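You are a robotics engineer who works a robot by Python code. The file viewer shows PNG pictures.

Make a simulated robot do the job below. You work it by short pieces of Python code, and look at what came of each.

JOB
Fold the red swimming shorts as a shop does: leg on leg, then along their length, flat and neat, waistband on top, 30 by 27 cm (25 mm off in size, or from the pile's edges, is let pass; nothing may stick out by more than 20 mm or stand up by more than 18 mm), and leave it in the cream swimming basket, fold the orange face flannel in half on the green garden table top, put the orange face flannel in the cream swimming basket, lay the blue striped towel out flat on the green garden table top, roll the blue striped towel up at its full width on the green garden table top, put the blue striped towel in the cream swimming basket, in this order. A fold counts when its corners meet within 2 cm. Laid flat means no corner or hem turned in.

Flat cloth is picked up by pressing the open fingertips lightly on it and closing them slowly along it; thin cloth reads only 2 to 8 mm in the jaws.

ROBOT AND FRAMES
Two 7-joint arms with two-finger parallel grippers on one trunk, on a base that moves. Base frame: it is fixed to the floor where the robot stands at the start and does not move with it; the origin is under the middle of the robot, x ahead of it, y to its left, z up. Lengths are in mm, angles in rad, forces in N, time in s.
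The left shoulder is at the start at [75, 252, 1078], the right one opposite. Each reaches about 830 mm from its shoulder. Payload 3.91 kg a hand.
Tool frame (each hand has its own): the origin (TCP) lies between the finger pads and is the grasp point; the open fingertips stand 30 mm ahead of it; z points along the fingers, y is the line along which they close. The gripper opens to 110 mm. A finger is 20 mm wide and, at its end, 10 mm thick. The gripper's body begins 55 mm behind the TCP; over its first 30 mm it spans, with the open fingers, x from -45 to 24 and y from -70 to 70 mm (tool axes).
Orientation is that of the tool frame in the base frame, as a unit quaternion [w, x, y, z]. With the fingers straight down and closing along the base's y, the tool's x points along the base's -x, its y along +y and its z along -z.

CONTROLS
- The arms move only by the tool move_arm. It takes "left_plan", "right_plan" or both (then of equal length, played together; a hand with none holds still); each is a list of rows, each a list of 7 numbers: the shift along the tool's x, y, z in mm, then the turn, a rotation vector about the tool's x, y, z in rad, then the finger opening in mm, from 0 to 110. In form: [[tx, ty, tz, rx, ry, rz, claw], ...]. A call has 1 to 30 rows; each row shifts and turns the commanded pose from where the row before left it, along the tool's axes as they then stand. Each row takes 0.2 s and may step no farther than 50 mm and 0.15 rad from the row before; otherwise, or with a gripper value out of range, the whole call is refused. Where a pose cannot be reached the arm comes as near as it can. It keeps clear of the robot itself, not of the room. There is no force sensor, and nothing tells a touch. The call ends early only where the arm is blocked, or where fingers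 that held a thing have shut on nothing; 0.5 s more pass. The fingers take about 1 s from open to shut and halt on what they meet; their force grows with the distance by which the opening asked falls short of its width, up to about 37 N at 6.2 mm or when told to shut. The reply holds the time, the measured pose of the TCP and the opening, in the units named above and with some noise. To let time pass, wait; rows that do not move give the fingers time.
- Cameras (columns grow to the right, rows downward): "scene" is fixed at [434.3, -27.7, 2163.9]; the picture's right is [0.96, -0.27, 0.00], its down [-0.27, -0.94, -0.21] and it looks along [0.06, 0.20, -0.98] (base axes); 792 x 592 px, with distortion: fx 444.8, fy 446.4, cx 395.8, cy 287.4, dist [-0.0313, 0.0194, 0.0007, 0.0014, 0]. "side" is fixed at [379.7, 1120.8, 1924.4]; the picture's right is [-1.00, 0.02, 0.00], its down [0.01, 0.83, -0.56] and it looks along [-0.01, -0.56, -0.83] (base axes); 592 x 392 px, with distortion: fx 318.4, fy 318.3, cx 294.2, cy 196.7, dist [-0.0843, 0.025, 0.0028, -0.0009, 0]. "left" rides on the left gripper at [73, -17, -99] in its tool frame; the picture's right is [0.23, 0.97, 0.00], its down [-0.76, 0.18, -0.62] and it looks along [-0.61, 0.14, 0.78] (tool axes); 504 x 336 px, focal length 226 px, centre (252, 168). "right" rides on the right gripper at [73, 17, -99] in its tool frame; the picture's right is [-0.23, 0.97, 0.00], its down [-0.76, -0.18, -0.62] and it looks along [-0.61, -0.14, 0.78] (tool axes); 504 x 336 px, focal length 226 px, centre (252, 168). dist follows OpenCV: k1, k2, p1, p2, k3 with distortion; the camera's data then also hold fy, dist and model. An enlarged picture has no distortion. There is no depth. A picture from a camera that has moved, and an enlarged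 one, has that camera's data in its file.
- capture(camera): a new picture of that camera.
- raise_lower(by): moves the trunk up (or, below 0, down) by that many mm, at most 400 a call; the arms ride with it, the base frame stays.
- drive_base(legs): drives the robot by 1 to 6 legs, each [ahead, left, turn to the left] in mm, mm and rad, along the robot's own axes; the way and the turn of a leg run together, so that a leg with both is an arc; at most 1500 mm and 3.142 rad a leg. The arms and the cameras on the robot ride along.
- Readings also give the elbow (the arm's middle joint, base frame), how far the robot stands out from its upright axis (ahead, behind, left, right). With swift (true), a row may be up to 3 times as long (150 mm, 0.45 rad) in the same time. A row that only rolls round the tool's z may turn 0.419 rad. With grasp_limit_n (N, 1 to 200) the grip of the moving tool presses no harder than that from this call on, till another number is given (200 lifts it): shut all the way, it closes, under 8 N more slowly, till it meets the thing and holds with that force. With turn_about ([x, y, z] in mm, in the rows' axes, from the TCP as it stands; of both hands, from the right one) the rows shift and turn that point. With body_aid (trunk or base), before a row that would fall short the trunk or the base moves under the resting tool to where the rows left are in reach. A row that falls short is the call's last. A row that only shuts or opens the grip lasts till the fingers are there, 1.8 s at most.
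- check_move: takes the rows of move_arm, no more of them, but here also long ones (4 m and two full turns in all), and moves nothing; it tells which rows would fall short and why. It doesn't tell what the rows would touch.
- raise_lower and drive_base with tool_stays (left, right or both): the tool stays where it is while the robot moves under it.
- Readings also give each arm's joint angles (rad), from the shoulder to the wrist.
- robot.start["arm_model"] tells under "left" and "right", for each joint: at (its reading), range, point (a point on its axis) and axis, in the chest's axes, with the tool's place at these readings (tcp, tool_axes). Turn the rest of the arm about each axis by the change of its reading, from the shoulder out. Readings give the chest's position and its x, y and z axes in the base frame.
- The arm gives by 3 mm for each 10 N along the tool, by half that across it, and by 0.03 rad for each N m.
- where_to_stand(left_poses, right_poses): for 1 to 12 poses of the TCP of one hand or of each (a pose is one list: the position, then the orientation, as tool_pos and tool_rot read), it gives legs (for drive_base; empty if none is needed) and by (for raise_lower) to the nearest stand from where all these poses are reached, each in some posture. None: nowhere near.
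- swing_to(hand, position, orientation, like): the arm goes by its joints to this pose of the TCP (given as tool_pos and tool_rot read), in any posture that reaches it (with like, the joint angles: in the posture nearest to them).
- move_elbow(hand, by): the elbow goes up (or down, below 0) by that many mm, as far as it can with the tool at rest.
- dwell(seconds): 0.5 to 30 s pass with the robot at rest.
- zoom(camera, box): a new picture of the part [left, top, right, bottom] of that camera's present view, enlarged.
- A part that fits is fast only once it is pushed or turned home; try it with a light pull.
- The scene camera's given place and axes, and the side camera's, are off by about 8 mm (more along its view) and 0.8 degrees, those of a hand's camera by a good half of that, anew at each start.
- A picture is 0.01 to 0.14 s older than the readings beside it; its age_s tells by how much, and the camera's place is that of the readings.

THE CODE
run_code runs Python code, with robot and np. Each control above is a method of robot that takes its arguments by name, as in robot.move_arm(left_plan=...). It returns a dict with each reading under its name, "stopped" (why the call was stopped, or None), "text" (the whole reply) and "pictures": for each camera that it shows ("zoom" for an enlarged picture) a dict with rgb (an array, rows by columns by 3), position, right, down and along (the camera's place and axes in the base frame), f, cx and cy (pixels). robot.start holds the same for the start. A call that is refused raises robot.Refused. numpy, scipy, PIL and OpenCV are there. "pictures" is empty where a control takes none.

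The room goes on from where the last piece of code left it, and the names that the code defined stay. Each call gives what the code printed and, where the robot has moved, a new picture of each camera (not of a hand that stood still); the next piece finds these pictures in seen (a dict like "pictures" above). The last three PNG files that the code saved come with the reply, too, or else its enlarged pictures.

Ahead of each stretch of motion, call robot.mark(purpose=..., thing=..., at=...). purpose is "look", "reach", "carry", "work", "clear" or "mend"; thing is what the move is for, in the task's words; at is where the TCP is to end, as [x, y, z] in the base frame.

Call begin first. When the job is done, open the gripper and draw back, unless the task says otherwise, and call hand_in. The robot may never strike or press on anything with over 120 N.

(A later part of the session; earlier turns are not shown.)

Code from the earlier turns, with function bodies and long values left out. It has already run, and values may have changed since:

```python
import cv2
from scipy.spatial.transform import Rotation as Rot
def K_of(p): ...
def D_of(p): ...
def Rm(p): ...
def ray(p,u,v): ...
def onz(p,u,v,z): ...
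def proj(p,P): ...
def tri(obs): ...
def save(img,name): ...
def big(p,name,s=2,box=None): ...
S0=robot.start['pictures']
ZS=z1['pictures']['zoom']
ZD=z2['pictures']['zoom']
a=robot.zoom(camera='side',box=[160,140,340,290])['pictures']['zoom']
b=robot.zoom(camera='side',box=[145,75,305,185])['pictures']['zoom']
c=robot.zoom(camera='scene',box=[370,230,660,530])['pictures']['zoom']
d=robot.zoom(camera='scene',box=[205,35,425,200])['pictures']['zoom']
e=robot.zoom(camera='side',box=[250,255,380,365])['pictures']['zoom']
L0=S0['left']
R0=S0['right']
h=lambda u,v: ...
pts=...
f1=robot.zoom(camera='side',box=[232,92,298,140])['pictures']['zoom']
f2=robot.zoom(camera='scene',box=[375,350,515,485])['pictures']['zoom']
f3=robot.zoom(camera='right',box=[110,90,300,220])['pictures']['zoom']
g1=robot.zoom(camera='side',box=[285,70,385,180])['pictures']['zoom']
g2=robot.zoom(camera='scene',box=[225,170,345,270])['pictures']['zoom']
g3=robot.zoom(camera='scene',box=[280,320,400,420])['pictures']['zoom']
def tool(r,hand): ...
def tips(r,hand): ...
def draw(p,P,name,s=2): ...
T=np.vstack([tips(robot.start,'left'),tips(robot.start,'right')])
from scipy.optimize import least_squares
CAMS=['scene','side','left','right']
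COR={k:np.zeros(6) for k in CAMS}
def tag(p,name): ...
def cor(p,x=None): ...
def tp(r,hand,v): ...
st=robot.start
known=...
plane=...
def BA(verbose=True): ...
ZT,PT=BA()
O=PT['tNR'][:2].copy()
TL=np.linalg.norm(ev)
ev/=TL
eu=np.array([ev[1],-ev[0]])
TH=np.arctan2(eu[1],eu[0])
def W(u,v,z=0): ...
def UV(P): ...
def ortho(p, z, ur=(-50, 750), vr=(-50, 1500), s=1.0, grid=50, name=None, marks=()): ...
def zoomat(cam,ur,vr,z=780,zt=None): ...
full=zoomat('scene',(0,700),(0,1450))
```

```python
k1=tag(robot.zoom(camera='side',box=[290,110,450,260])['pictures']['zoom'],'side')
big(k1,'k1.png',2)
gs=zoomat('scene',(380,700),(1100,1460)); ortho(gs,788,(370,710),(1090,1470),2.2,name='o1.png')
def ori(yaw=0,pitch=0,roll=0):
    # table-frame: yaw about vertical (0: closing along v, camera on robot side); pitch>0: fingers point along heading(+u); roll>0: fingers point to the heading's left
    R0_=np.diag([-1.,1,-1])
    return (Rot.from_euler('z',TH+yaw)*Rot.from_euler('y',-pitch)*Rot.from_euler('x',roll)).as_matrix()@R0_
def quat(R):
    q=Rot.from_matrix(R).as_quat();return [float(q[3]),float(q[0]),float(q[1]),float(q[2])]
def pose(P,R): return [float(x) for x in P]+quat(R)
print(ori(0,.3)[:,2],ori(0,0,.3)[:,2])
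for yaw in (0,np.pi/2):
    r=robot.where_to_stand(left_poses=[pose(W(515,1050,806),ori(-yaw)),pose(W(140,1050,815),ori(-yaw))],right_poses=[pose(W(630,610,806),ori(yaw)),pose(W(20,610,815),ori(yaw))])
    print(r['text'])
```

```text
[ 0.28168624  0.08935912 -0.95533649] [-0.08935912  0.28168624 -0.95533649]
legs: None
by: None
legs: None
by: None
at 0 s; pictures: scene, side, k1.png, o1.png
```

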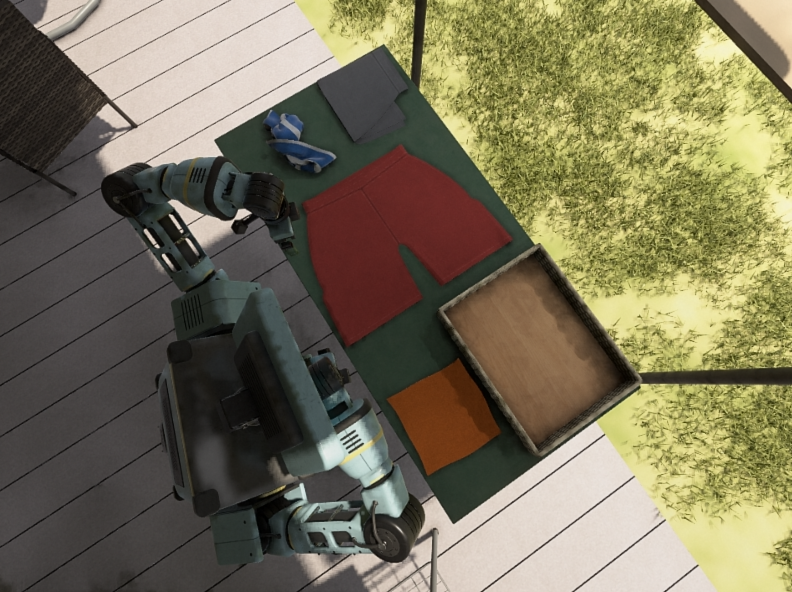

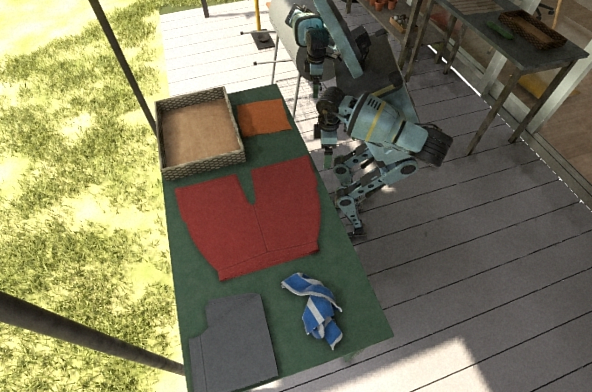

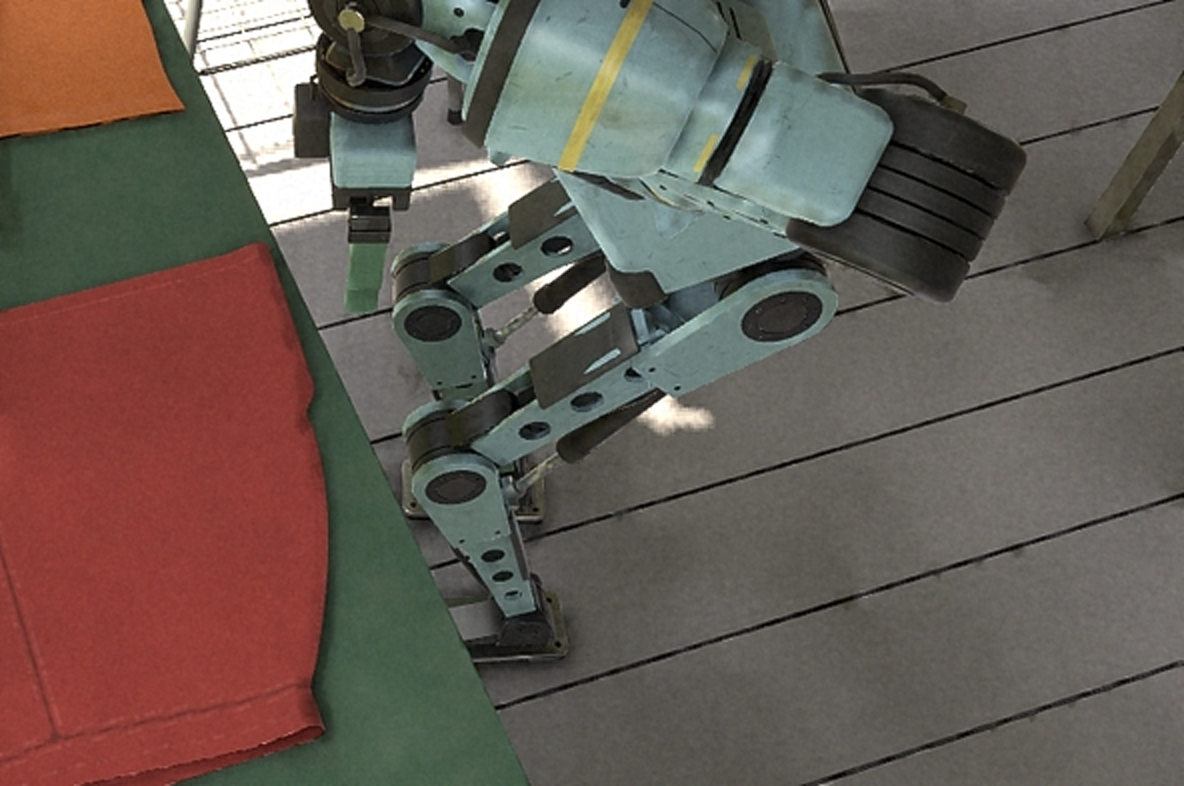

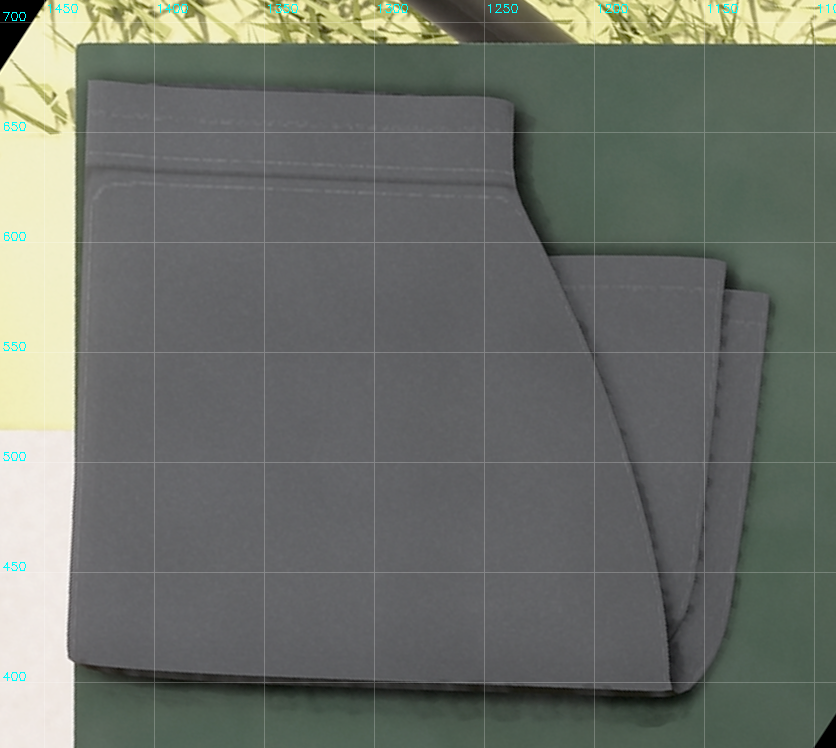

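```python
AM=robot.start['arm_model']
def rotax(a,t):
    a=np.asarray(a,float);a=a/np.linalg.norm(a);K=np.array([[0,-a[2],a[1]],[a[2],0,-a[0]],[-a[1],a[0],0]]);return np.eye(3)+np.sin(t)*K+(1-np.cos(t))*K@K
def fk(hand,q):
    m=AM[hand];R=np.eye(3);t=np.zeros(3);ps=[];ax=[]
    for i in range(7):
        p=np.array(m['point'][i]);a_=np.array(m['axis'][i])
        ps.append(R@p+t);ax.append(R@a_)
        Ri=rotax(a_,q[i]-m['at'][i]);t=R@(p-Ri@p)+t;R=R@Ri
    return R@np.array(m['tcp'])+t,R@np.array(m['tool_axes']).T,np.array(ps),np.array(ax)
def chest(r): return np.array(r['chest position'],float),np.array(r['chest axes'],float).T
cp,cR=chest(st)
for hd in('left','right'):
    p,R,ps,ax=fk(hd,st[hd+'_joint angles']);print(cp+cR@p,(cR@R).round(2),tool(st,hd)[1].round(2))
print(onz(cor(k1),320,145,780), [ (lambda o,d:(o+d*(yy-o[1])/d[1]).round())(*ray(cor(k1),320,145)) for yy in (120,150,180)])
print('knee',[ (lambda o,d:(o+d*(yy-o[1])/d[1]).round())(*ray(cor(k1),228,243)) for yy in (120,150,180)])
print('hip',[ (lambda o,d:(o+d*(yy-o[1])/d[1]).round())(*ray(cor(k1),390,158)) for yy in (120,150,180)])
print('foot',onz(cor(k1),283,328,0),onz(cor(k1),272,260,0))
def stand_uv(r):
    if r['legs'] is None: return None
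    x,y,t=st['robot x, y, heading']
    return r['legs'],r['by']
for pf in (0,.3,.5):
    r=robot.where_to_stand(left_poses=[pose(W(510,1040,806),ori(0,pf))],right_poses=[pose(W(625,630,806),ori(0,pf))])
    print(pf,r['text'])
r=robot.where_to_stand(left_poses=[pose(W(140,1040,806),ori(0,.7))],right_poses=[pose(W(20,630,806),ori(0,.7))]);print(r['text'])
```

```text
[ 277.72763192  393.73160973 1142.96130174] [[-1.   -0.01  0.01]
 [-0.01  1.   -0.  ]
 [-0.01 -0.   -1.  ]] [[-1.   -0.01  0.01]
 [-0.01  1.   -0.  ]
 [-0.01 -0.   -1.  ]]
[ 294.09957125   12.10424612 1123.62778818] [[-1.   -0.01 -0.  ]
 [-0.01  1.    0.  ]
 [ 0.    0.   -1.  ]] [[-1.   -0.01 -0.01]
 [-0.01  1.    0.  ]
 [ 0.01  0.   -1.  ]]
[-21.25221439 169.45827311 780.        ] [array([-42., 120., 720.]), array([-30., 150., 756.]), array([-17., 180., 793.])]
knee [array([ 91., 120., 376.]), array([100., 150., 423.]), array([108., 180., 469.])]
hip [array([-189.,  120.,  678.]), array([-172.,  150.,  716.]), array([-154.,  180.,  753.])]
foot [-98.89160075 146.27271664   0.        ] [-9.66805165e+01 -6.42516072e+01  2.27373675e-13]
0 legs: [[225.0, 300.0, 0.0], [0.0, 0.0, 0.524]]
by: 100.0
0.3 legs: [[150.0, 375.0, 0.0], [0.0, 0.0, 0.524]]
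by: 0.0
0.5 legs: [[150.0, 300.0, 0.0], [0.0, 0.0, 0.524]]
by: 0.0
legs: []
by: 0.0
at 0 s; pictures: scene, side
```

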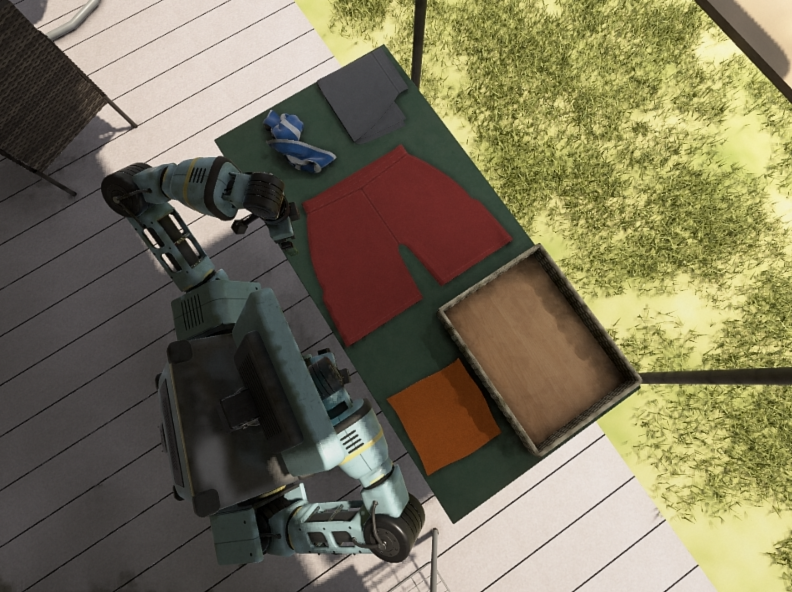

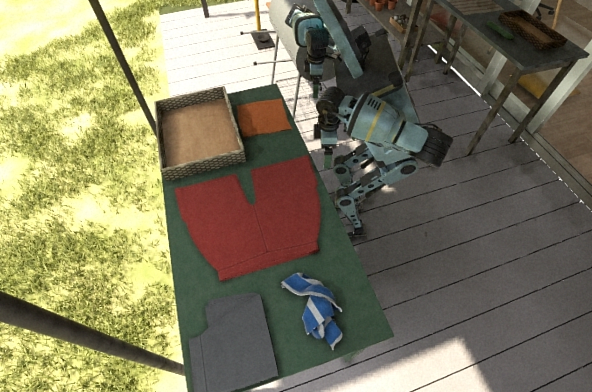

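```python
LAST=st
def stand_chest(u,v,hd,ref=None):
    ref=ref or LAST
    x,y,t=ref['robot x, y, heading'];cp,cR=chest(ref)
    Rz=Rot.from_euler('z',t).as_matrix();lp=Rz.T@(cp-[x,y,0]);lR=Rz.T@cR
    R2=Rot.from_euler('z',TH+hd).as_matrix()
    return W(u,v,0)+R2@lp,R2@lR
def ik(hand,P,R,ch,q0,it=60,cent=0.03):
    cp,cR=ch;Pt=cR.T@(P-cp);Rt=cR.T@R;q=np.array(q0,float);rg=np.array(AM[hand]['range']);mid=rg.mean(1);hw=(rg[:,1]-rg[:,0])/2
    for i in range(it):
        p,Rc,ps,ax=fk(hand,q)
        e=np.concatenate([(Pt-p)/300,Rot.from_matrix(Rt@Rc.T).as_rotvec()])
        if np.linalg.norm(e)<2e-3 and i>3: break
        J=np.vstack([np.cross(ax,p-ps).T/300,ax.T])
        x=(q-mid)/hw; w=1/(1+30*np.maximum(0,abs(x)-.8)**1*5)
        Jw=J*w; Ji=(Jw*w).T@np.linalg.inv(Jw@Jw.T+1e-3*np.eye(6))
        dq=Ji@e+(np.eye(7)-Ji@J)@(-cent*x**5*(i<it-15))
        dq*=min(1,.3/np.abs(dq).max()); q=np.clip(q+dq,rg[:,0]+.02,rg[:,1]-.02)
    p,Rc,ps,ax=fk(hand,q)
    return q,np.linalg.norm(Pt-p),np.linalg.norm(Rot.from_matrix(Rt@Rc.T).as_rotvec()),ps
def slerp(Ra,Rb,t): return Rot.from_rotvec(t*Rot.from_matrix(Rb@Ra.T).as_rotvec()).as_matrix()@Ra
def track(hand,poses,ch,q0,show=True):
    q=np.array(q0);p,R,_,_=fk(hand,q);Pa,Ra=ch[0]+ch[1]@p,ch[1]@R;worst=0
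    for Pb,Rb in [x[:2] for x in poses]:
        n=int(max(1,np.linalg.norm(Pb-Pa)/60,np.linalg.norm(Rot.from_matrix(Rb@Ra.T).as_rotvec())/.2))
        for i in range(1,n+1):
            q,ep,er,ps=ik(hand,Pa+(Pb-Pa)*i/n,slerp(Ra,Rb,i/n),ch,q);worst=max(worst,ep+100*er)
        Pa,Ra=Pb,Rb
        if show: print(hand,UV(Pb).round(),q.round(2),'err %.0f %.2f'%(ep,er),'elbow',UV(ch[0]+ch[1]@ps[3]).round(),'wrist(chest)',ps[5].round())
    return q,worst
def tipat(u,v,z,R): return W(u,v,z)-R[:,2]*30
def foldpt(s,t,n=1.3,k=0.97):
    # t 0..1 ; returns (a,h): a from +s to -s
    th=np.pi*t;cx,sx=np.cos(th),abs(np.sin(th));r=(abs(cx)**n+sx**n)**(-1/n)
    return s*r*cx,s*r*sx*k
for (su,sv,sh) in [(-110,860,.2),(-120,880,.3)]:
  print('stand',su,sv,sh)
  for hand,s,v in(('left',185,1040),('right',298,625)):
    q=st[hand+'_joint angles']
    A=stand_chest(su,sv,sh);B=stand_chest(-340,sv-40,sh-.1)
    ps=[]
    for t in (0,.25,.5):
        a_,h_=foldpt(s,t);R=ori(0,.15+.6*t);ps.append((tipat(327+a_,v,778+h_,R),R))
    q,w=track(hand,ps,A,q)
    ps=[]
    for t in (.5,.75,1):
        a_,h_=foldpt(s,t);R=ori(0,.15+.6*t);ps.append((tipat(327+a_,v,788+h_,R),R))
    q,w=track(hand,ps,B,q)
```

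```text
stand -110 860 0.2
left [ 508. 1040.  808.] [-1.13  2.55  1.51  1.46  1.34 -1.27  0.88] err 138 0.19 elbow [ 164. 1335. 1045.] wrist(chest) [494. 200. 200.]
left [ 427. 1040.  912.] [-0.99  2.55  1.57  1.79  1.33 -1.4   1.09] err 53 0.08 elbow [ 165. 1335. 1088.] wrist(chest) [382. 139. 237.]
left [ 314. 1040.  984.] [-0.77  2.52  1.57  2.22  1.38 -1.49  1.43] err 0 0.00 elbow [ 152. 1339. 1151.] wrist(chest) [234. 112. 221.]
left [ 314. 1040.  994.] [-0.86  2.55  1.57  1.45  1.37 -1.34  0.83] err 37 0.05 elbow [ -22. 1265. 1126.] wrist(chest) [411. 201. 337.]
left [ 202. 1040.  918.] [-0.82  2.39  1.31  2.03  1.07 -1.2   1.32] err 0 0.00 elbow [ -56. 1305. 1125.] wrist(chest) [348. 178. 195.]
left [ 122. 1040.  810.] [-0.88  2.4   0.92  2.31  0.44 -1.19  1.87] err 0 0.00 elbow [ -53. 1307. 1098.] wrist(chest) [326. 189.  35.]
right [621. 625. 808.] [ 2.06  0.69 -1.76  1.04 -1.58  1.23 -2.57] err 0 0.00 elbow [ 319.  494. 1058.] wrist(chest) [ 548. -367.  225.]
right [493. 625. 976.] [ 2.39  1.07 -1.68  1.86 -1.66  1.5  -2.16] err 0 0.00 elbow [ 243.  387. 1124.] wrist(chest) [ 334. -336.  284.]
right [ 314.  625. 1094.] [ 2.68  1.26 -1.41  2.4  -1.37  1.81 -1.81] err 0 0.00 elbow [ 177.  343. 1151.] wrist(chest) [ 107. -295.  272.]
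right [ 314.  625. 1104.] [ 2.5   0.69 -1.56  1.47 -1.65  1.57 -2.27] err 0 0.00 elbow [  30.  410. 1182.] wrist(chest) [ 325. -248.  416.]
right [135. 625. 982.] [ 2.34  1.04 -1.57  2.42 -1.95  1.56 -1.66] err 0 0.00 elbow [ -26.  322. 1121.] wrist(chest) [ 222. -228.  195.]
right [  9. 625. 810.] [ 2.21  0.65 -2.47  2.49 -2.84  1.66 -0.8 ] err 78 0.17 elbow [  53.  416. 1080.] wrist(chest) [ 272. -197.  -46.]
stand -120 880 0.3
left [ 508. 1040.  808.] [-1.13  2.55  1.51  1.49  1.31 -1.24  0.91] err 214 0.29 elbow [ 105. 1380. 1045.] wrist(chest) [487. 193. 198.]
left [ 427. 1040.  912.] [-1.    2.55  1.57  1.77  1.32 -1.35  1.08] err 127 0.18 elbow [ 107. 1380. 1086.] wrist(chest) [388. 142. 237.]
left [ 314. 1040.  984.] [-0.79  2.55  1.57  2.15  1.36 -1.42  1.36] err 53 0.08 elbow [  99. 1378. 1147.] wrist(chest) [253. 107. 232.]
left [ 314. 1040.  994.] [-0.87  2.55  1.57  1.48  1.36 -1.28  0.86] err 110 0.15 elbow [ -68. 1314. 1124.] wrist(chest) [409. 195. 330.]
left [ 202. 1040.  918.] [-0.98  2.55  1.5   1.93  1.03 -1.29  1.24] err 10 0.01 elbow [ -65. 1315. 1090.] wrist(chest) [358. 123. 202.]
left [ 122. 1040.  810.] [-1.01  2.54  1.1   2.21  0.49 -1.23  1.76] err 0 0.00 elbow [ -68. 1319. 1069.] wrist(chest) [337. 133.  42.]
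right [621. 625. 808.] [ 2.07  0.89 -1.77  1.12 -1.58  1.22 -2.58] err 0 0.00 elbow [ 318.  498. 1061.] wrist(chest) [ 517. -451.  206.]
right [493. 625. 976.] [ 2.39  1.27 -1.65  1.9  -1.68  1.54 -2.22] err 0 0.00 elbow [ 233.  398. 1109.] wrist(chest) [ 306. -405.  267.]
right [ 314.  625. 1094.] [ 2.68  1.46 -1.34  2.43 -1.36  1.9  -1.89] err 0 0.00 elbow [ 171.  360. 1118.] wrist(chest) [  83. -345.  257.]
right [ 314.  625. 1104.] [ 2.53  0.9  -1.56  1.59 -1.66  1.61 -2.27] err 0 0.00 elbow [  37.  409. 1171.] wrist(chest) [ 297. -321.  399.]
right [135. 625. 982.] [ 2.31  1.27 -1.52  2.49 -1.93  1.58 -1.73] err 7 0.01 elbow [ -35.  326. 1104.] wrist(chest) [ 203. -283.  185.]
right [  9. 625. 810.] [ 2.24  0.79 -2.55  2.49 -2.84  1.68 -0.77] err 100 0.24 elbow [  70.  435. 1082.] wrist(chest) [ 276. -232.  -51.]
at 0 s; pictures: none, as the robot has not moved
```

```python
def margin(hand,q):
    rg=np.array(AM[hand]['range']);return np.minimum(q-rg[:,0],rg[:,1]-q).min()
rng=np.random.default_rng(0)
def allik(hand,P,R,ch,n=25,show=6):
    rg=np.array(AM[hand]['range']);out=[]
    for i in range(n):
        q0=rg[:,0]+(rg[:,1]-rg[:,0])*rng.uniform(.1,.9,7);q0[1]=rng.uniform(0,1.3)
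        q,ep,er,ps=ik(hand,P,R,ch,q0,it=70,cent=.1)
        if ep<2 and er<.02 and not any(np.abs(q-o[1]).max()<.5 for o in out): out.append((margin(hand,q),q,ch[0]+ch[1]@ps[3]))
    out.sort(key=lambda x:-x[0])
    for m,q,el in out[:show]: print('  ',hand,'m %.2f'%m,q.round(2),'elbow',UV(el).round())
    return out
qq=[2.06,.69,-1.76,1.04,-1.58,1.23,-2.57]
print(fk('left',qq)[:2],fk('right',qq)[:2])
def oriF(pitch=0,roll=0,yaw=0):  # camera on the far side
    return ori(yaw,pitch,roll)@np.diag([-1.,-1,1])
A=stand_chest(-110,860,.15);B=stand_chest(-400,860,.15)
for f in (lambda p:ori(0,p),oriF):
  for hand,s,v in(('left',185,1040),('right',298,625)):
    for t,ch in((0,A),(.5,A),(.6,B),(1,B)):
        a_,h_=foldpt(s,t);R=f(.1+.8*t);print(hand,t);allik(hand,tipat(327+a_,v,778+h_,R),R,ch,n=14,show=3)
```

```text
(array([670.38397274, 374.03530191,  75.73482758]), array([[-0.75055953, -0.17420498,  0.6373516 ],
       [-0.19820802,  0.97957502,  0.03426052],
       [-0.63031207, -0.1006376 , -0.76973939]])) (array([ 670.25198021, -373.93990322,   75.80478522]), array([[-0.75068056,  0.17392575,  0.63739417],
       [ 0.19797074,  0.97964628, -0.03416608],
       [-0.6303291 ,  0.10053359, -0.76978   ]]))
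left 0
   left m 0.50 [ 1.86  0.24 -1.37  1.11 -1.92  1.51 -2.45] elbow [ 235. 1214. 1001.]
   left m 0.46 [ 2.24  0.17 -2.11  1.11 -1.28  1.1  -2.44] elbow [ 247. 1198. 1104.]
   left m 0.45 [ 2.25  0.17 -2.12  1.1   1.88 -1.1   0.7 ] elbow [ 247. 1197. 1106.]
left 0.5
   left m 0.21 [ 2.23  0.68 -1.43  2.3   1.29 -1.62  1.46] elbow [ 169. 1342. 1115.]
   left m 0.21 [ 2.54  0.67 -1.75  2.3  -1.77  1.37 -1.63] elbow [ 150. 1338. 1188.]
left 0.6
   left m 0.44 [ 2.53  0.29 -2.1   1.4   1.53 -0.9   1.04] elbow [ -74. 1231. 1194.]
   left m 0.41 [ 1.79  0.25 -0.93  1.41  0.72 -1.6   0.69] elbow [ -61. 1222.  989.]
left 1
   left m 0.45 [ 2.1   0.53 -2.09  2.06  0.3  -1.21  1.87] elbow [ -92. 1307. 1057.]
   left m 0.45 [ 1.25  0.56 -1.11  2.06  0.1  -1.37  1.08] elbow [-190. 1299.  860.]
   left m 0.31 [ 0.68 -0.09 -0.35  2.06 -0.19 -1.33  0.14] elbow [-290. 1087.  754.]
right 0
   right m 0.66 [ 1.99  0.54 -1.59  0.85  1.5  -1.35  0.46] elbow [ 317.  518. 1039.]
   right m 0.47 [ 2.18  0.5  -2.09  0.84  1.91 -1.16  0.44] elbow [ 322.  530. 1083.]
   right m 0.40 [ 1.71  0.45 -0.84  0.85  0.9  -1.61  0.36] elbow [308. 538. 975.]
right 0.5
   right m 0.11 [ 0.15  1.98  1.03  2.41  1.79 -1.51  1.29] elbow [ 118.  338. 1216.]
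   right m 0.11 [ 2.66  1.21 -1.41  2.41  1.71 -1.77  1.34] elbow [ 166.  340. 1158.]
   right m 0.11 [ 2.66  1.21 -1.41  2.41 -1.43  1.77 -1.8 ] elbow [ 166.  340. 1157.]
right 0.6
   right m 0.51 [ 2.45  1.01 -1.61  1.85 -1.82  1.44 -2.14] elbow [ -60.  385. 1144.]
   right m 0.49 [ 2.32  1.   -1.44  1.85  1.28 -1.51  0.98] elbow [ -53.  387. 1124.]
   right m 0.43 [-0.72  2.14  1.57  1.85  1.32 -1.46  1.  ] elbow [ -58.  386. 1140.]
right 1
left 0
   left m 0.61 [ 2.16  0.21 -1.95  1.1  -1.43  1.19  0.73] elbow [ 246. 1208. 1082.]
   left m 0.49 [ 1.85  0.23 -1.35  1.11  1.21 -1.52 -2.45] elbow [ 234. 1213.  999.]
   left m 0.41 [ 1.77  0.21 -1.19  1.11 -2.07  1.6   0.65] elbow [ 230. 1206.  977.]
left 0.5
   left m 0.21 [ 2.24  0.68 -1.44  2.3   1.29 -1.61 -1.69] elbow [ 168. 1342. 1116.]
   left m 0.21 [ 2.23  0.68 -1.43  2.3  -1.86  1.62  1.46] elbow [ 168. 1342. 1115.]
   left m 0.11 [-0.84  2.46  1.64  2.31 -1.84  1.56  1.47] elbow [ 164. 1343. 1131.]
left 0.6
   left m 0.54 [ 1.95  0.33 -1.19  1.4   0.92 -1.46 -2.32] elbow [ -60. 1246. 1035.]
   left m 0.48 [ 1.87  0.3  -1.07  1.4  -2.31  1.53  0.77] elbow [ -60. 1237. 1013.]
left 1
   left m 0.45 [ 0.98  0.39 -0.79  2.06  0.   -1.39 -2.38] elbow [-231. 1245.  801.]
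   left m 0.45 [ 2.08  0.54 -2.07  2.06  0.3  -1.21 -1.29] elbow [ -93. 1309. 1053.]
   left m 0.05 [ 2.25  0.44 -2.27  2.06 -2.82  1.15  2.05] elbow [ -76. 1283. 1100.]
right 0
   right m 0.33 [ 2.03  0.54 -1.69  0.85  1.58 -1.31 -2.68] elbow [ 318.  519. 1048.]
   right m 0.23 [ 1.71 -0.17  0.84  0.85  2.34  1.64 -0.31] elbow [305. 698. 966.]
   right m 0.20 [ 2.19 -0.21  2.13  0.84  1.17  1.14 -0.4 ] elbow [ 321.  711. 1088.]
right 0.5
   right m 0.11 [ 0.15  1.98  1.03  2.41  1.79 -1.51 -1.85] elbow [ 118.  338. 1216.]
   right m 0.11 [ 2.66  1.21 -1.41  2.41  1.71 -1.77 -1.8 ] elbow [ 166.  340. 1157.]
   right m 0.11 [ 0.32  2.03  0.83  2.41 -1.33  1.42  1.27] elbow [ 100.  342. 1237.]
right 0.6
   right m 0.42 [-0.54  2.15  1.34  1.85  1.38 -1.35 -2.12] elbow [ -67.  386. 1168.]
   right m 0.40 [ 2.16  0.98 -1.23  1.85  1.21 -1.61 -2.19] elbow [ -45.  392. 1097.]
   right m 0.39 [ 2.14  0.98 -1.2   1.85 -1.94  1.62  0.94] elbow [ -44.  392. 1094.]
right 1
at 0 s; pictures: none, as the robot has not moved
```

```python
from scipy.interpolate import PchipInterpolator
CMD={};GR={'left':110.,'right':110.}
def sync(r,hands=('left','right')):
    global LAST;LAST=r
    for hd in hands: CMD[hd]=tool(r,hd)
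sync(st)
def tipof(r,hd):
    p,R=tool(r,hd);return UV(p+R[:,2]*30)
def robot_uv(r=None):
    x,y,t=(r or LAST)['robot x, y, heading'];return (*UV([x,y])[:2].round(),round(t-TH,3))
def rep(r):
    s='t %.1f stopped %s stand %s chestz %.0f'%(r['t'],r['stopped'],[float(x) for x in robot_uv(r)],r['chest position'][2])
    for hd in('left','right'):
        p,R=tool(r,hd)
        s+='\n %s tip %s meas-cmd %s rot %.3f w %.1f q %s elbow %s'%(hd,tipof(r,hd).round(1),(UV(p)-UV(CMD[hd][0])).round(1),np.linalg.norm(Rot.from_matrix(R@CMD[hd][1].T).as_rotvec()),r[hd+'_gripper_width'],np.round(r[hd+'_joint angles'],2),UV(r[hd+'_elbow']).round())
    print(s)
def leg_to(u,v,hd):
    x,y,t=LAST['robot x, y, heading'];dd=W(u,v)[:2]-[x,y];th=TH+hd-t
    dl=np.array([[np.cos(t),np.sin(t)],[-np.sin(t),np.cos(t)]])@dd
    if abs(th)>1e-4:
        V=np.array([[np.sin(th),-(1-np.cos(th))],[1-np.cos(th),np.sin(th)]])/th;dl=np.linalg.solve(V,dl)
    return [float(dl[0]),float(dl[1]),float(th)]
def drive(u,v,hd,**k):
    r=robot.drive_base(legs=[leg_to(u,v,hd)],**k);sync(r);rep(r);return r
def rows_from(hd,seq):
    P,R=CMD[hd];rows=[]
    for Pn,Rn,g in seq:
        rows.append([*map(float,R.T@(Pn-P)),*map(float,Rot.from_matrix(R.T@Rn).as_rotvec()),float(np.clip(g,0,110))]);P,R=Pn,Rn
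    return rows
def K(u,v,z,R,g): return (tipat(u,v,z,R),R,g)   # key by fingertip centre in table axes
def smooth(keys,n,ease=True,start=None,hd=None,ts=None):
    # keys: list of (P,R,g); passes through them on a smooth curve of the fingertip
    ks=[start or (*CMD[hd],GR[hd])]+list(keys)
    T_=np.array([k[0]+k[1][:,2]*30 for k in ks])
    if ts is None:
        dl=[max(np.linalg.norm(T_[i+1]-T_[i]),300*np.linalg.norm(Rot.from_matrix(ks[i+1][1]@ks[i][1].T).as_rotvec()),1e-3) for i in range(len(ks)-1)]
        s=np.concatenate([[0],np.cumsum(dl)]);s/=s[-1]
    else: s=np.array([0]+list(ts),float)
    f=PchipInterpolator(s,T_);out=[]
    for i in range(1,n+1):
        x=i/n
        if ease: x=.45*x+.55*(.5-.5*np.cos(np.pi*x))
        j=min(np.searchsorted(s,x,side='right')-1,len(ks)-2);t=(x-s[j])/(s[j+1]-s[j])
        R=slerp(ks[j][1],ks[j+1][1],t);out.append((f(x)-R[:,2]*30,R,ks[j][2]+(ks[j+1][2]-ks[j][2])*t))
    return out
def okrows(rows): return all(np.linalg.norm(r[:3])<=49.5 and np.linalg.norm(r[3:6])<=.148 for r in rows)
def plans(left,right):
    k={}
    if left is not None: k['left_plan']=rows_from('left',left)
    if right is not None: k['right_plan']=rows_from('right',right)
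    return k
def check(left=None,right=None):
    r=robot.check_move(**plans(left,right));print(r['text']);return r
def run(left=None,right=None,quiet=False,**kw):
    global LAST
    k=plans(left,right)
    for v in k.values(): assert okrows(v),('step',max(np.linalg.norm(r[:3]) for r in v),max(np.linalg.norm(r[3:6]) for r in v))
    r=robot.move_arm(**k,**kw);LAST=r
    for hd,s in(('left',left),('right',right)):
        if s is not None: CMD[hd]=(s[-1][0],s[-1][1]);GR[hd]=s[-1][2]
    if not quiet or r['stopped']: rep(r)
    if r['stopped']: print(r['text'])
    return r
def auto(left=None,right=None,step=40,rstep=.12,nmin=2,ts=None):
    for n in range(nmin,200):
        o={hd:(None if k is None else smooth(k,n,hd=hd,ts=ts)) for hd,k in(('left',left),('right',right))}
        if all(np.linalg.norm(r[:3])<=step and np.linalg.norm(r[3:6])<=rstep for v in plans(**o).values() for r in v): return o
def go(left=None,right=None,step=40,rstep=.12,nmin=2,ts=None,chk=True,**kw):
    o=auto(left,right,step,rstep,nmin,ts);n=len(o['left'] or o['right']);assert n<=30,n
    if chk:
        c_=robot.check_move(**plans(**o))
        if 'short' in c_['text'] or 'not ' in c_['text']: print('CHECK:',c_['text']);raise RuntimeError('check')
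    return run(**o,**kw)
def mark(p,t,at): robot.mark(purpose=p,thing=t,at=[float(x) for x in at])
print(leg_to(-125,860,.15))
print(robot.check_move(left_plan=[[0,0,10,0,0,0,110]])['text'])
mark('reach','red swimming shorts',W(627,632,830))
r=drive(-125,860,.15)
print(r['text'])
```

```text
[177.36379249195716, 293.4574961585407, 0.4581875643016826]
every row is in reach
t 3.3 stopped None stand [-124.0, 858.0, 0.143] chestz 1088
 left tip [  90.4 1287.1 1113.2] meas-cmd [0. 0. 0.] rot 0.000 w 109.9 q [ 1.07  2.24  0.02  2.16  2.4  -1.68  0.47] elbow [-204. 1364. 1273.]
 right tip [ 161.6  912.7 1093.5] meas-cmd [0. 0. 0.] rot 0.000 w 109.9 q [ 2.62  0.18 -1.26  1.92 -0.96  1.73 -1.27] elbow [ 272.  632. 1245.]
t: 3.3
left_tool_pos: [183.1, 798.5, 1143.2]
left_tool_rot: [0.005, -0.228, 0.974, 0.0]
left_gripper_width: 109.9
left_joint angles: [1.068, 2.243, 0.019, 2.162, 2.4, -1.684, 0.473]
left_elbow: [-121.0, 783.1, 1273.0]
right_tool_pos: [364.6, 463.1, 1123.5]
right_tool_rot: [-0.003, -0.227, 0.974, 0.002]
right_gripper_width: 109.9
right_joint angles: [2.616, 0.176, -1.258, 1.92, -0.96, 1.733, -1.271]
right_elbow: [555.0, 229.1, 1244.8]
trunk travel left (down, up): [-342.0, 173.0]
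robot x, y, heading: [108.4, 325.1, 0.45]
stands out: [440.0, 310.0, 590.0, 350.0]
chest position: [157.1, 348.5, 1088.4]
chest axes: [[0.7687, 0.3742, -0.5186], [-0.4373, 0.8993, 0.0007], [0.4667, 0.2262, 0.855]]
at 3 s; pictures: scene, right, left, side
```

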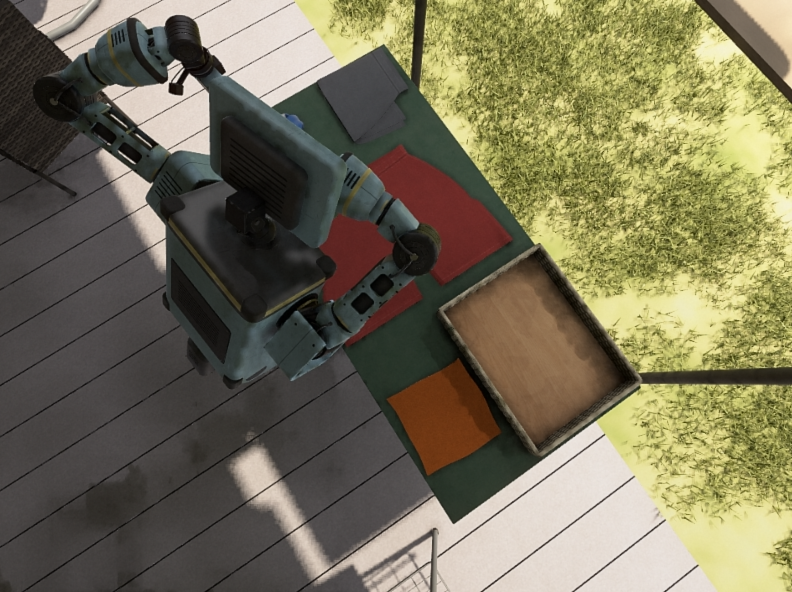

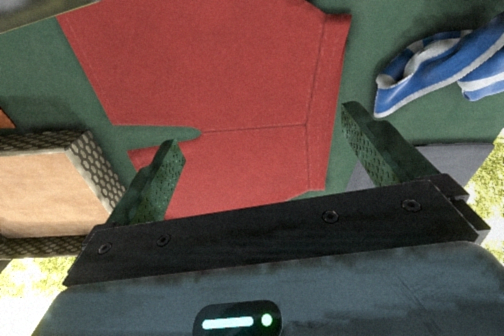

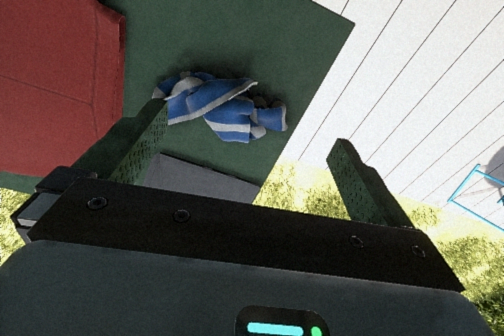

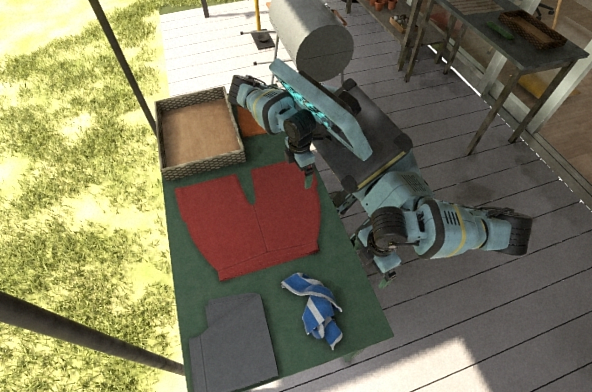

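```python
def keep(name_prefix,s=None):
    s=s or seen
    return {k:tag(v,k) for k,v in s.items() if k in CAMS}
S1=keep('',r['pictures'] if r['pictures'] else seen)
ch=chest(LAST)
Rp=ori(0,.08)
kl=K(505,1037,900,Rp,110);kr=K(605,632,900,Rp,110)
ql=ik('left',kl[0],Rp,ch,[2.1,.2,-1.8,1.1,1.6,-1.2,.7]);qr=ik('right',kr[0],Rp,ch,[2.1,.55,-1.7,.9,1.55,-1.3,.5])
print(ql[:3],qr[:3])
def swing(hd,k,like):
    r=robot.swing_to(hand=hd,position=[float(x) for x in k[0]],orientation=quat(k[1]),like=[float(x) for x in like]);sync(r,[hd]);rep(r);return r
mark('reach','red swimming shorts',kr[0]);r=swing('right',kr,qr[0])
mark('reach','red swimming shorts',kl[0]);r=swing('left',kl,ql[0])
```

```text
(array([ 2.27197341,  0.20982666, -1.7357928 ,  1.04431751,  1.71959082,
       -1.47144657,  0.67611737]), np.float64(0.0018238911562281327), np.float64(9.796126382323226e-06)) (array([ 2.22268155,  0.53672125, -1.66359768,  0.86404804,  1.6282312 ,
       -1.53034324,  0.47021653]), np.float64(0.0016250098480876949), np.float64(9.034390734528134e-06))
t 9.8 stopped None stand [-124.0, 859.0, 0.143] chestz 1088
 left tip [  91.  1288.6 1112.6] meas-cmd [ 0.5  1.5 -0.6] rot 0.002 w 109.9 q [ 1.07  2.24  0.02  2.16  2.4  -1.68  0.47] elbow [-204. 1365. 1273.]
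 right tip [605.4 632.7 899.7] meas-cmd [0. 0. 0.] rot 0.000 w 109.9 q [ 2.2   0.54 -1.61  0.86  1.59 -1.55  0.47] elbow [ 301.  520. 1102.]
t 14.9 stopped None stand [-124.0, 859.0, 0.143] chestz 1088
 left tip [ 505.1 1037.1  900.1] meas-cmd [0. 0. 0.] rot 0.000 w 109.9 q [ 2.24  0.22 -1.66  1.05  1.65 -1.51  0.69] elbow [ 230. 1207. 1114.]
 right tip [605.2 632.4 899.7] meas-cmd [-0.2 -0.3  0. ] rot 0.002 w 109.9 q [ 2.2   0.54 -1.61  0.87  1.59 -1.55  0.47] elbow [ 301.  520. 1102.]
at 15 s; pictures: scene, right, left, side
```

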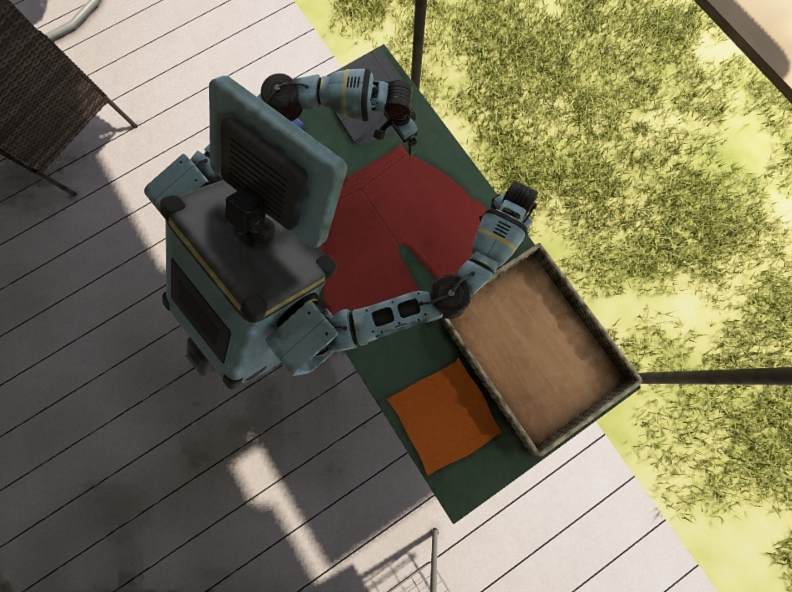

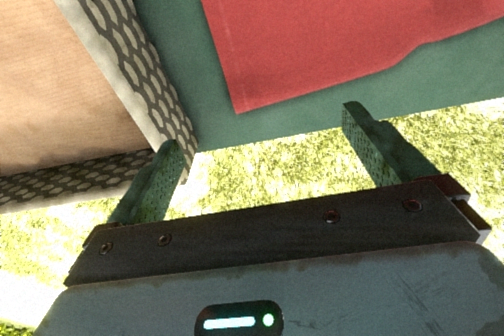

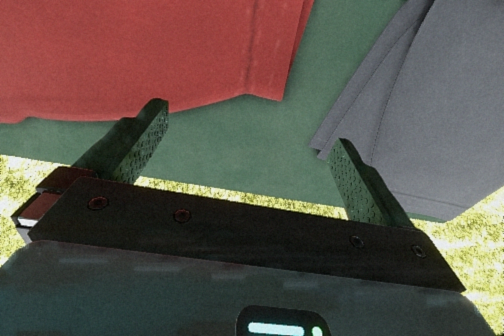

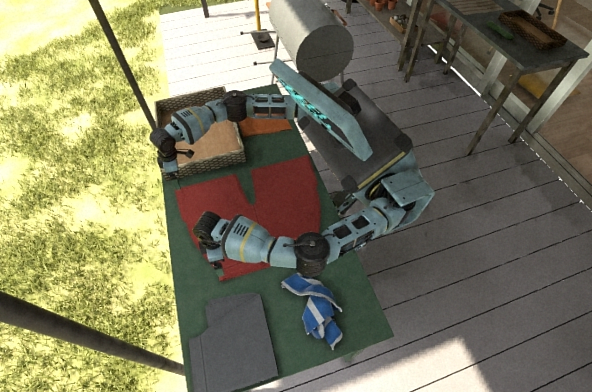

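```python
S2=keep('')
print(UV(S1['right']['position']),UV(S2['right']['position']))
def corner(p,u,v,w=3):
    g=cv2.cvtColor(p['rgb'],cv2.COLOR_RGB2GRAY).astype(np.float32);return (u,v)
def crop(p,u,v,r=24,s=8):
    im=cv2.getRectSubPix(p['rgb'],(2*r+1,2*r+1),(float(u),float(v)));im=cv2.resize(im,None,fx=s,fy=s,interpolation=cv2.INTER_CUBIC)
    cv2.circle(im,(r*s+s//2,r*s+s//2),2,(0,255,255),-1);return im
new=[('hemFO',S2['right'],237,114),('wF',S2['left'],283,101),('crotch',S1['right'],201,131),('hemNI',S1['right'],111,124),('hemFI',S1['right'],128,151),('wN',S1['right'],351,16),('wseam',S1['right'],306,124),('tNL',S1['left'],355,23)]
save(np.vstack([np.hstack([crop(*n[1:],r=16) for n in new[i:i+4]]) for i in(0,4)]),'c.png')
for k,p,u,v in new: pts[k].append((p,u,v))
ZT,PT=BA(False)
for k in PT: print(k,UV(PT[k]).round(1),tri([(cor(p),u,v) for p,u,v in pts[k]])[1])
```

```text
[  87.41339849  918.38519904 1223.1       ] [ 521.91594653  649.72410072 1022.8       ]
table z 775.9 +- 2.6 cost 35.38161750477963
scene [-0.4  3.6  5.3] [ 0.05 -0.04  0.47]
side [-0.5 -3.5 -3.5] [0.08 0.93 0.4 ]
left [-2.5  0.5  1.1] [-0.27 -0.07 -0.2 ]
right [-4.3 -0.7  0.3] [0.63 0.32 0.08]
hemNO [ 15.  591.2 781.6] [3.0, 1.1, 0.3, 2.4]
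hemNI [294.  591.5 782.7] [0.4, 0.5, 0.8]
hemFI [366.3 594.3 780.8] [2.2, 2.4, 1.1, 1.6]
hemFO [647.3 594.4 785.9] [3.6, 1.8, 4.9]
crotch [332.7 780.2 777.9] [3.3, 1.7, 0.3, 2.0, 3.4]
wseam [ 327.8 1011.3  785.5] [1.3, 1.6, 0.1, 1.9]
wN [ 135.8 1070.3  787.4] [0.8, 0.8, 0.7, 1.4]
wF [ 528.1 1074.   787.4] [1.7, 1.1, 2.2]
tNR [ 5.500e+00 -5.000e-01  7.755e+02] [1.4, 1.1, 2.2]
tNL [-1.0000e-01  1.4466e+03  7.7570e+02] [1.1, 0.7, 1.8]
fl1 [ 31.7 396.4 780.4] [0.8, 0.8, 0.3]
fl2 [283.6 376.6 783.5] [0.8, 0.7, 1.6, 0.9]
fl3 [267.2 129.2 781.4] [0.3, 0.3]
fl4 [ 15.1 148.5 781.2] [0.3, 0.1, 0.3]
bkNL [301.2 528.6 855.4] [0.9, 0.9]
bkFL [680.2 529.6 854.6] [0.8, 0.8]
bkFR [680.   39.1 858.7] [0.1, 0.1]
bkNR [304.6  33.5 853.9] [0.5, 0.5]
grey [ 398.5 1166.5  787.9] [0.1, 0.1]
at 15 s; pictures: c.png
```

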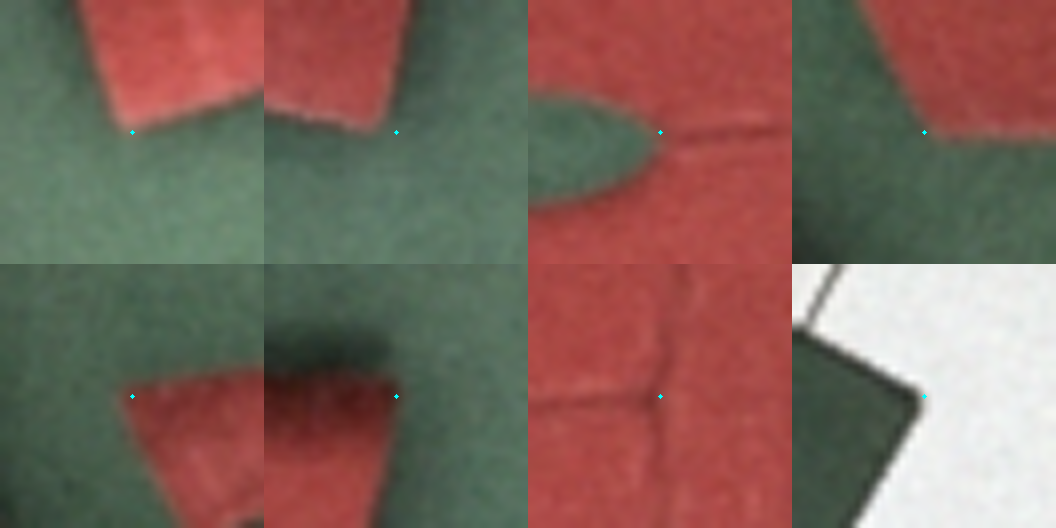

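```python
fix={'hemFO':(235.5,114),'wF':(280.5,101),'crotch':(200.5,132.5),'hemNI':(111,125),'hemFI':(126.5,150),'wN':(351.5,13.5),'wseam':(305.5,124),'tNL':(355,23.5)}
for k,(u,v) in fix.items(): pts[k][-1]=(pts[k][-1][0],u,v)
ZT,PT=BA(False)
for k in fix: print(k,UV(PT[k]).round(1),tri([(cor(p),u,v) for p,u,v in pts[k]])[1])
print(UV(PT['hemNO']))
def at(p,u,v,z): return UV(onz(cor(p),u,v,z)).round(1)
hF=at(S2['right'],235.5,114,783);wF=at(S2['left'],280.5,101,786);print(hF,wF)
mark('reach','red swimming shorts',W(628,635,812))
gl=(wF[0]-14,wF[1]-39);gr=(hF[0]-16,hF[1]+39)
print(gl,gr)
r=go([K(*gl,797,Rp,50)],[K(*gr,797,Rp,50)],step=25)
```

```text
table z 776.5 +- 2.6 cost 33.40177957759843
scene [-0.4  3.5  5.4] [ 0.07 -0.06  0.44]
side [-0.  -3.9 -2.7] [0.07 0.97 0.34]
left [-2.2  0.5  0.9] [-0.25  0.01 -0.15]
right [-4.5 -1.1  1.3] [ 0.76  0.34 -0.  ]
hemFO [647.1 593.5 786.6] [3.2, 1.6, 4.3]
wF [ 528.5 1072.2  787.1] [1.1, 1.3, 1.9]
crotch [333.6 779.  778.2] [2.5, 2.5, 0.9, 1.4, 1.5]
hemNI [294.7 591.2 783.7] [0.6, 0.3, 0.7]
hemFI [365.4 593.2 781.3] [2.8, 1.8, 0.8, 1.5]
wN [ 135.2 1069.7  787.5] [0.6, 0.3, 0.9, 1.5]
wseam [ 328.  1010.3  785.7] [1.4, 1.5, 0.6, 1.6]
tNL [8.0000e-01 1.4457e+03 7.7620e+02] [1.0, 0.5, 1.4]
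[ 15.13544785 590.55383475 781.99235575]
[651.9 597.9 783. ] [ 531.2 1073.2  786. ]
(np.float64(517.2), np.float64(1034.2)) (np.float64(635.9), np.float64(636.9))
t 16.5 stopped None stand [-124.0, 859.0, 0.143] chestz 1089
 left tip [ 516.7 1034.2  796.9] meas-cmd [-0.4  0.1 -0.1] rot 0.006 w 49.7 q [ 2.07  0.16 -1.7   0.93  1.57 -1.37  0.63] elbow [ 236. 1189. 1058.]
 right tip [635.7 636.5 797.2] meas-cmd [-0.1 -0.4  0.2] rot 0.005 w 50.4 q [ 2.02  0.31 -1.58  0.4   1.55 -1.4   0.24] elbow [ 315.  594. 1047.]
at 17 s; pictures: scene, right, left, side
```

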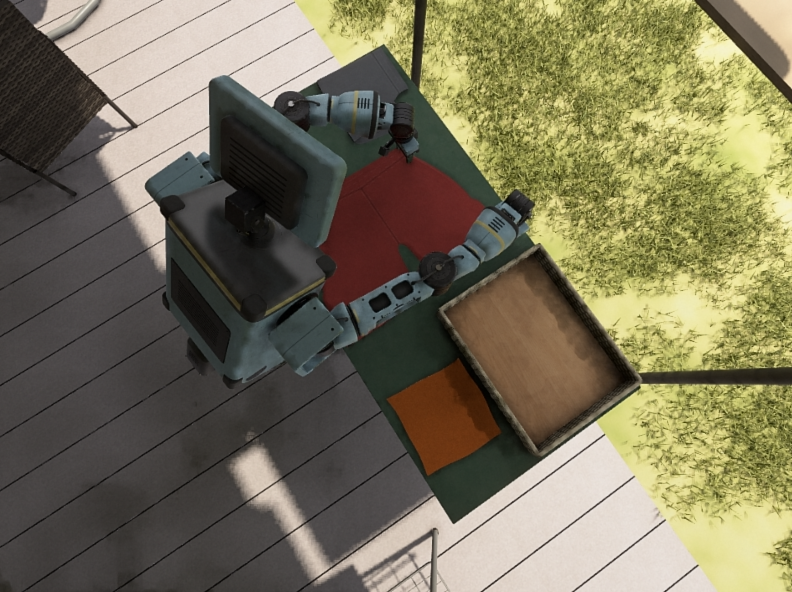

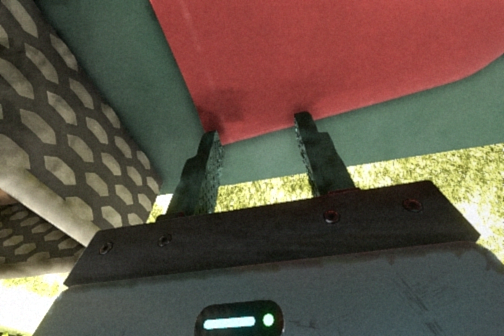

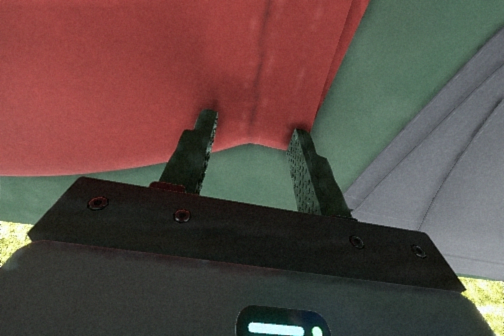

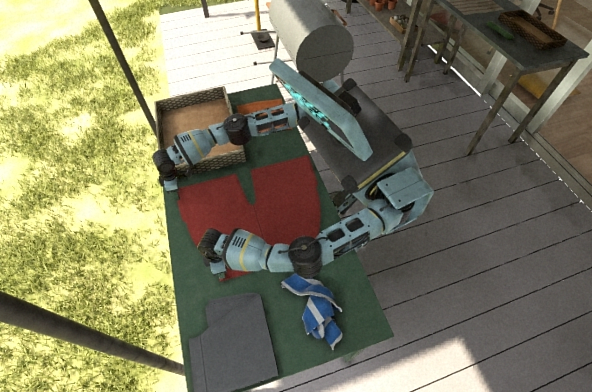

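```python
S3=keep('')
def zm(cam,box): return tag(robot.zoom(camera=cam,box=box)['pictures']['zoom'],cam)
zr=zm('right',[170,80,350,200]);zl=zm('left',[170,80,350,200])
draw(cor(zr),np.vstack([tips(LAST,'right'),W(*hF),W(*UV(PT['hemFO']))]),'r.png');draw(cor(zl),np.vstack([tips(LAST,'left'),W(*wF)]),'l.png')
```

```text
at 17 s; pictures: r.png, l.png
```

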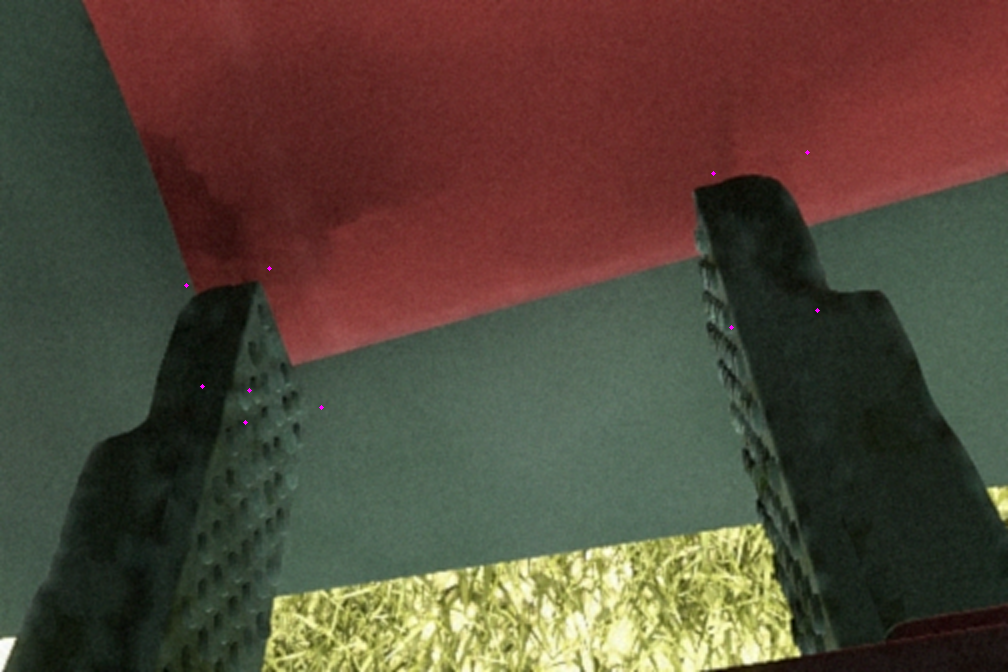

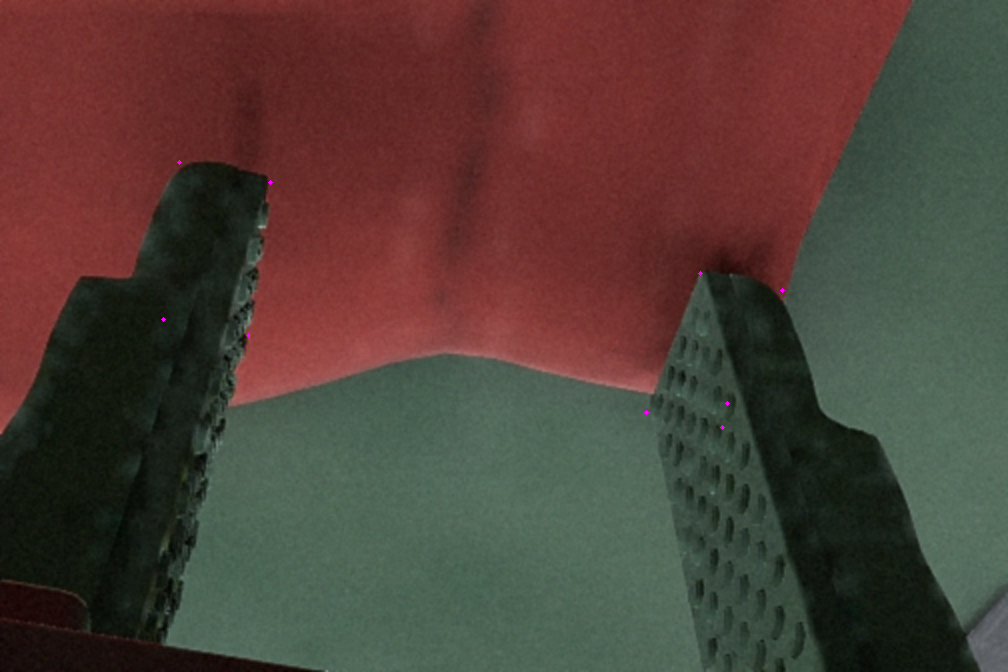

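```python
gl=(515.5,1034);gr=(634,636)
mark('reach','red swimming shorts',W(*gr,808))
r=go([K(*gl,777,Rp,50)],[K(*gr,777,Rp,50)],step=7)
```

```text
t 17.5 stopped None stand [-124.0, 859.0, 0.143] chestz 1090
 left tip [ 516.4 1034.6  787.3] meas-cmd [ 0.7  0.6 10.3] rot 0.007 w 49.3 q [ 2.05  0.15 -1.7   0.92  1.55 -1.35  0.64] elbow [ 236. 1189. 1052.]
 right tip [633.9 636.3 784.4] meas-cmd [-0.2  0.1  7.4] rot 0.009 w 50.4 q [ 1.99  0.31 -1.57  0.39  1.55 -1.37  0.23] elbow [ 314.  595. 1039.]
at 18 s; pictures: scene, right, left, side
```

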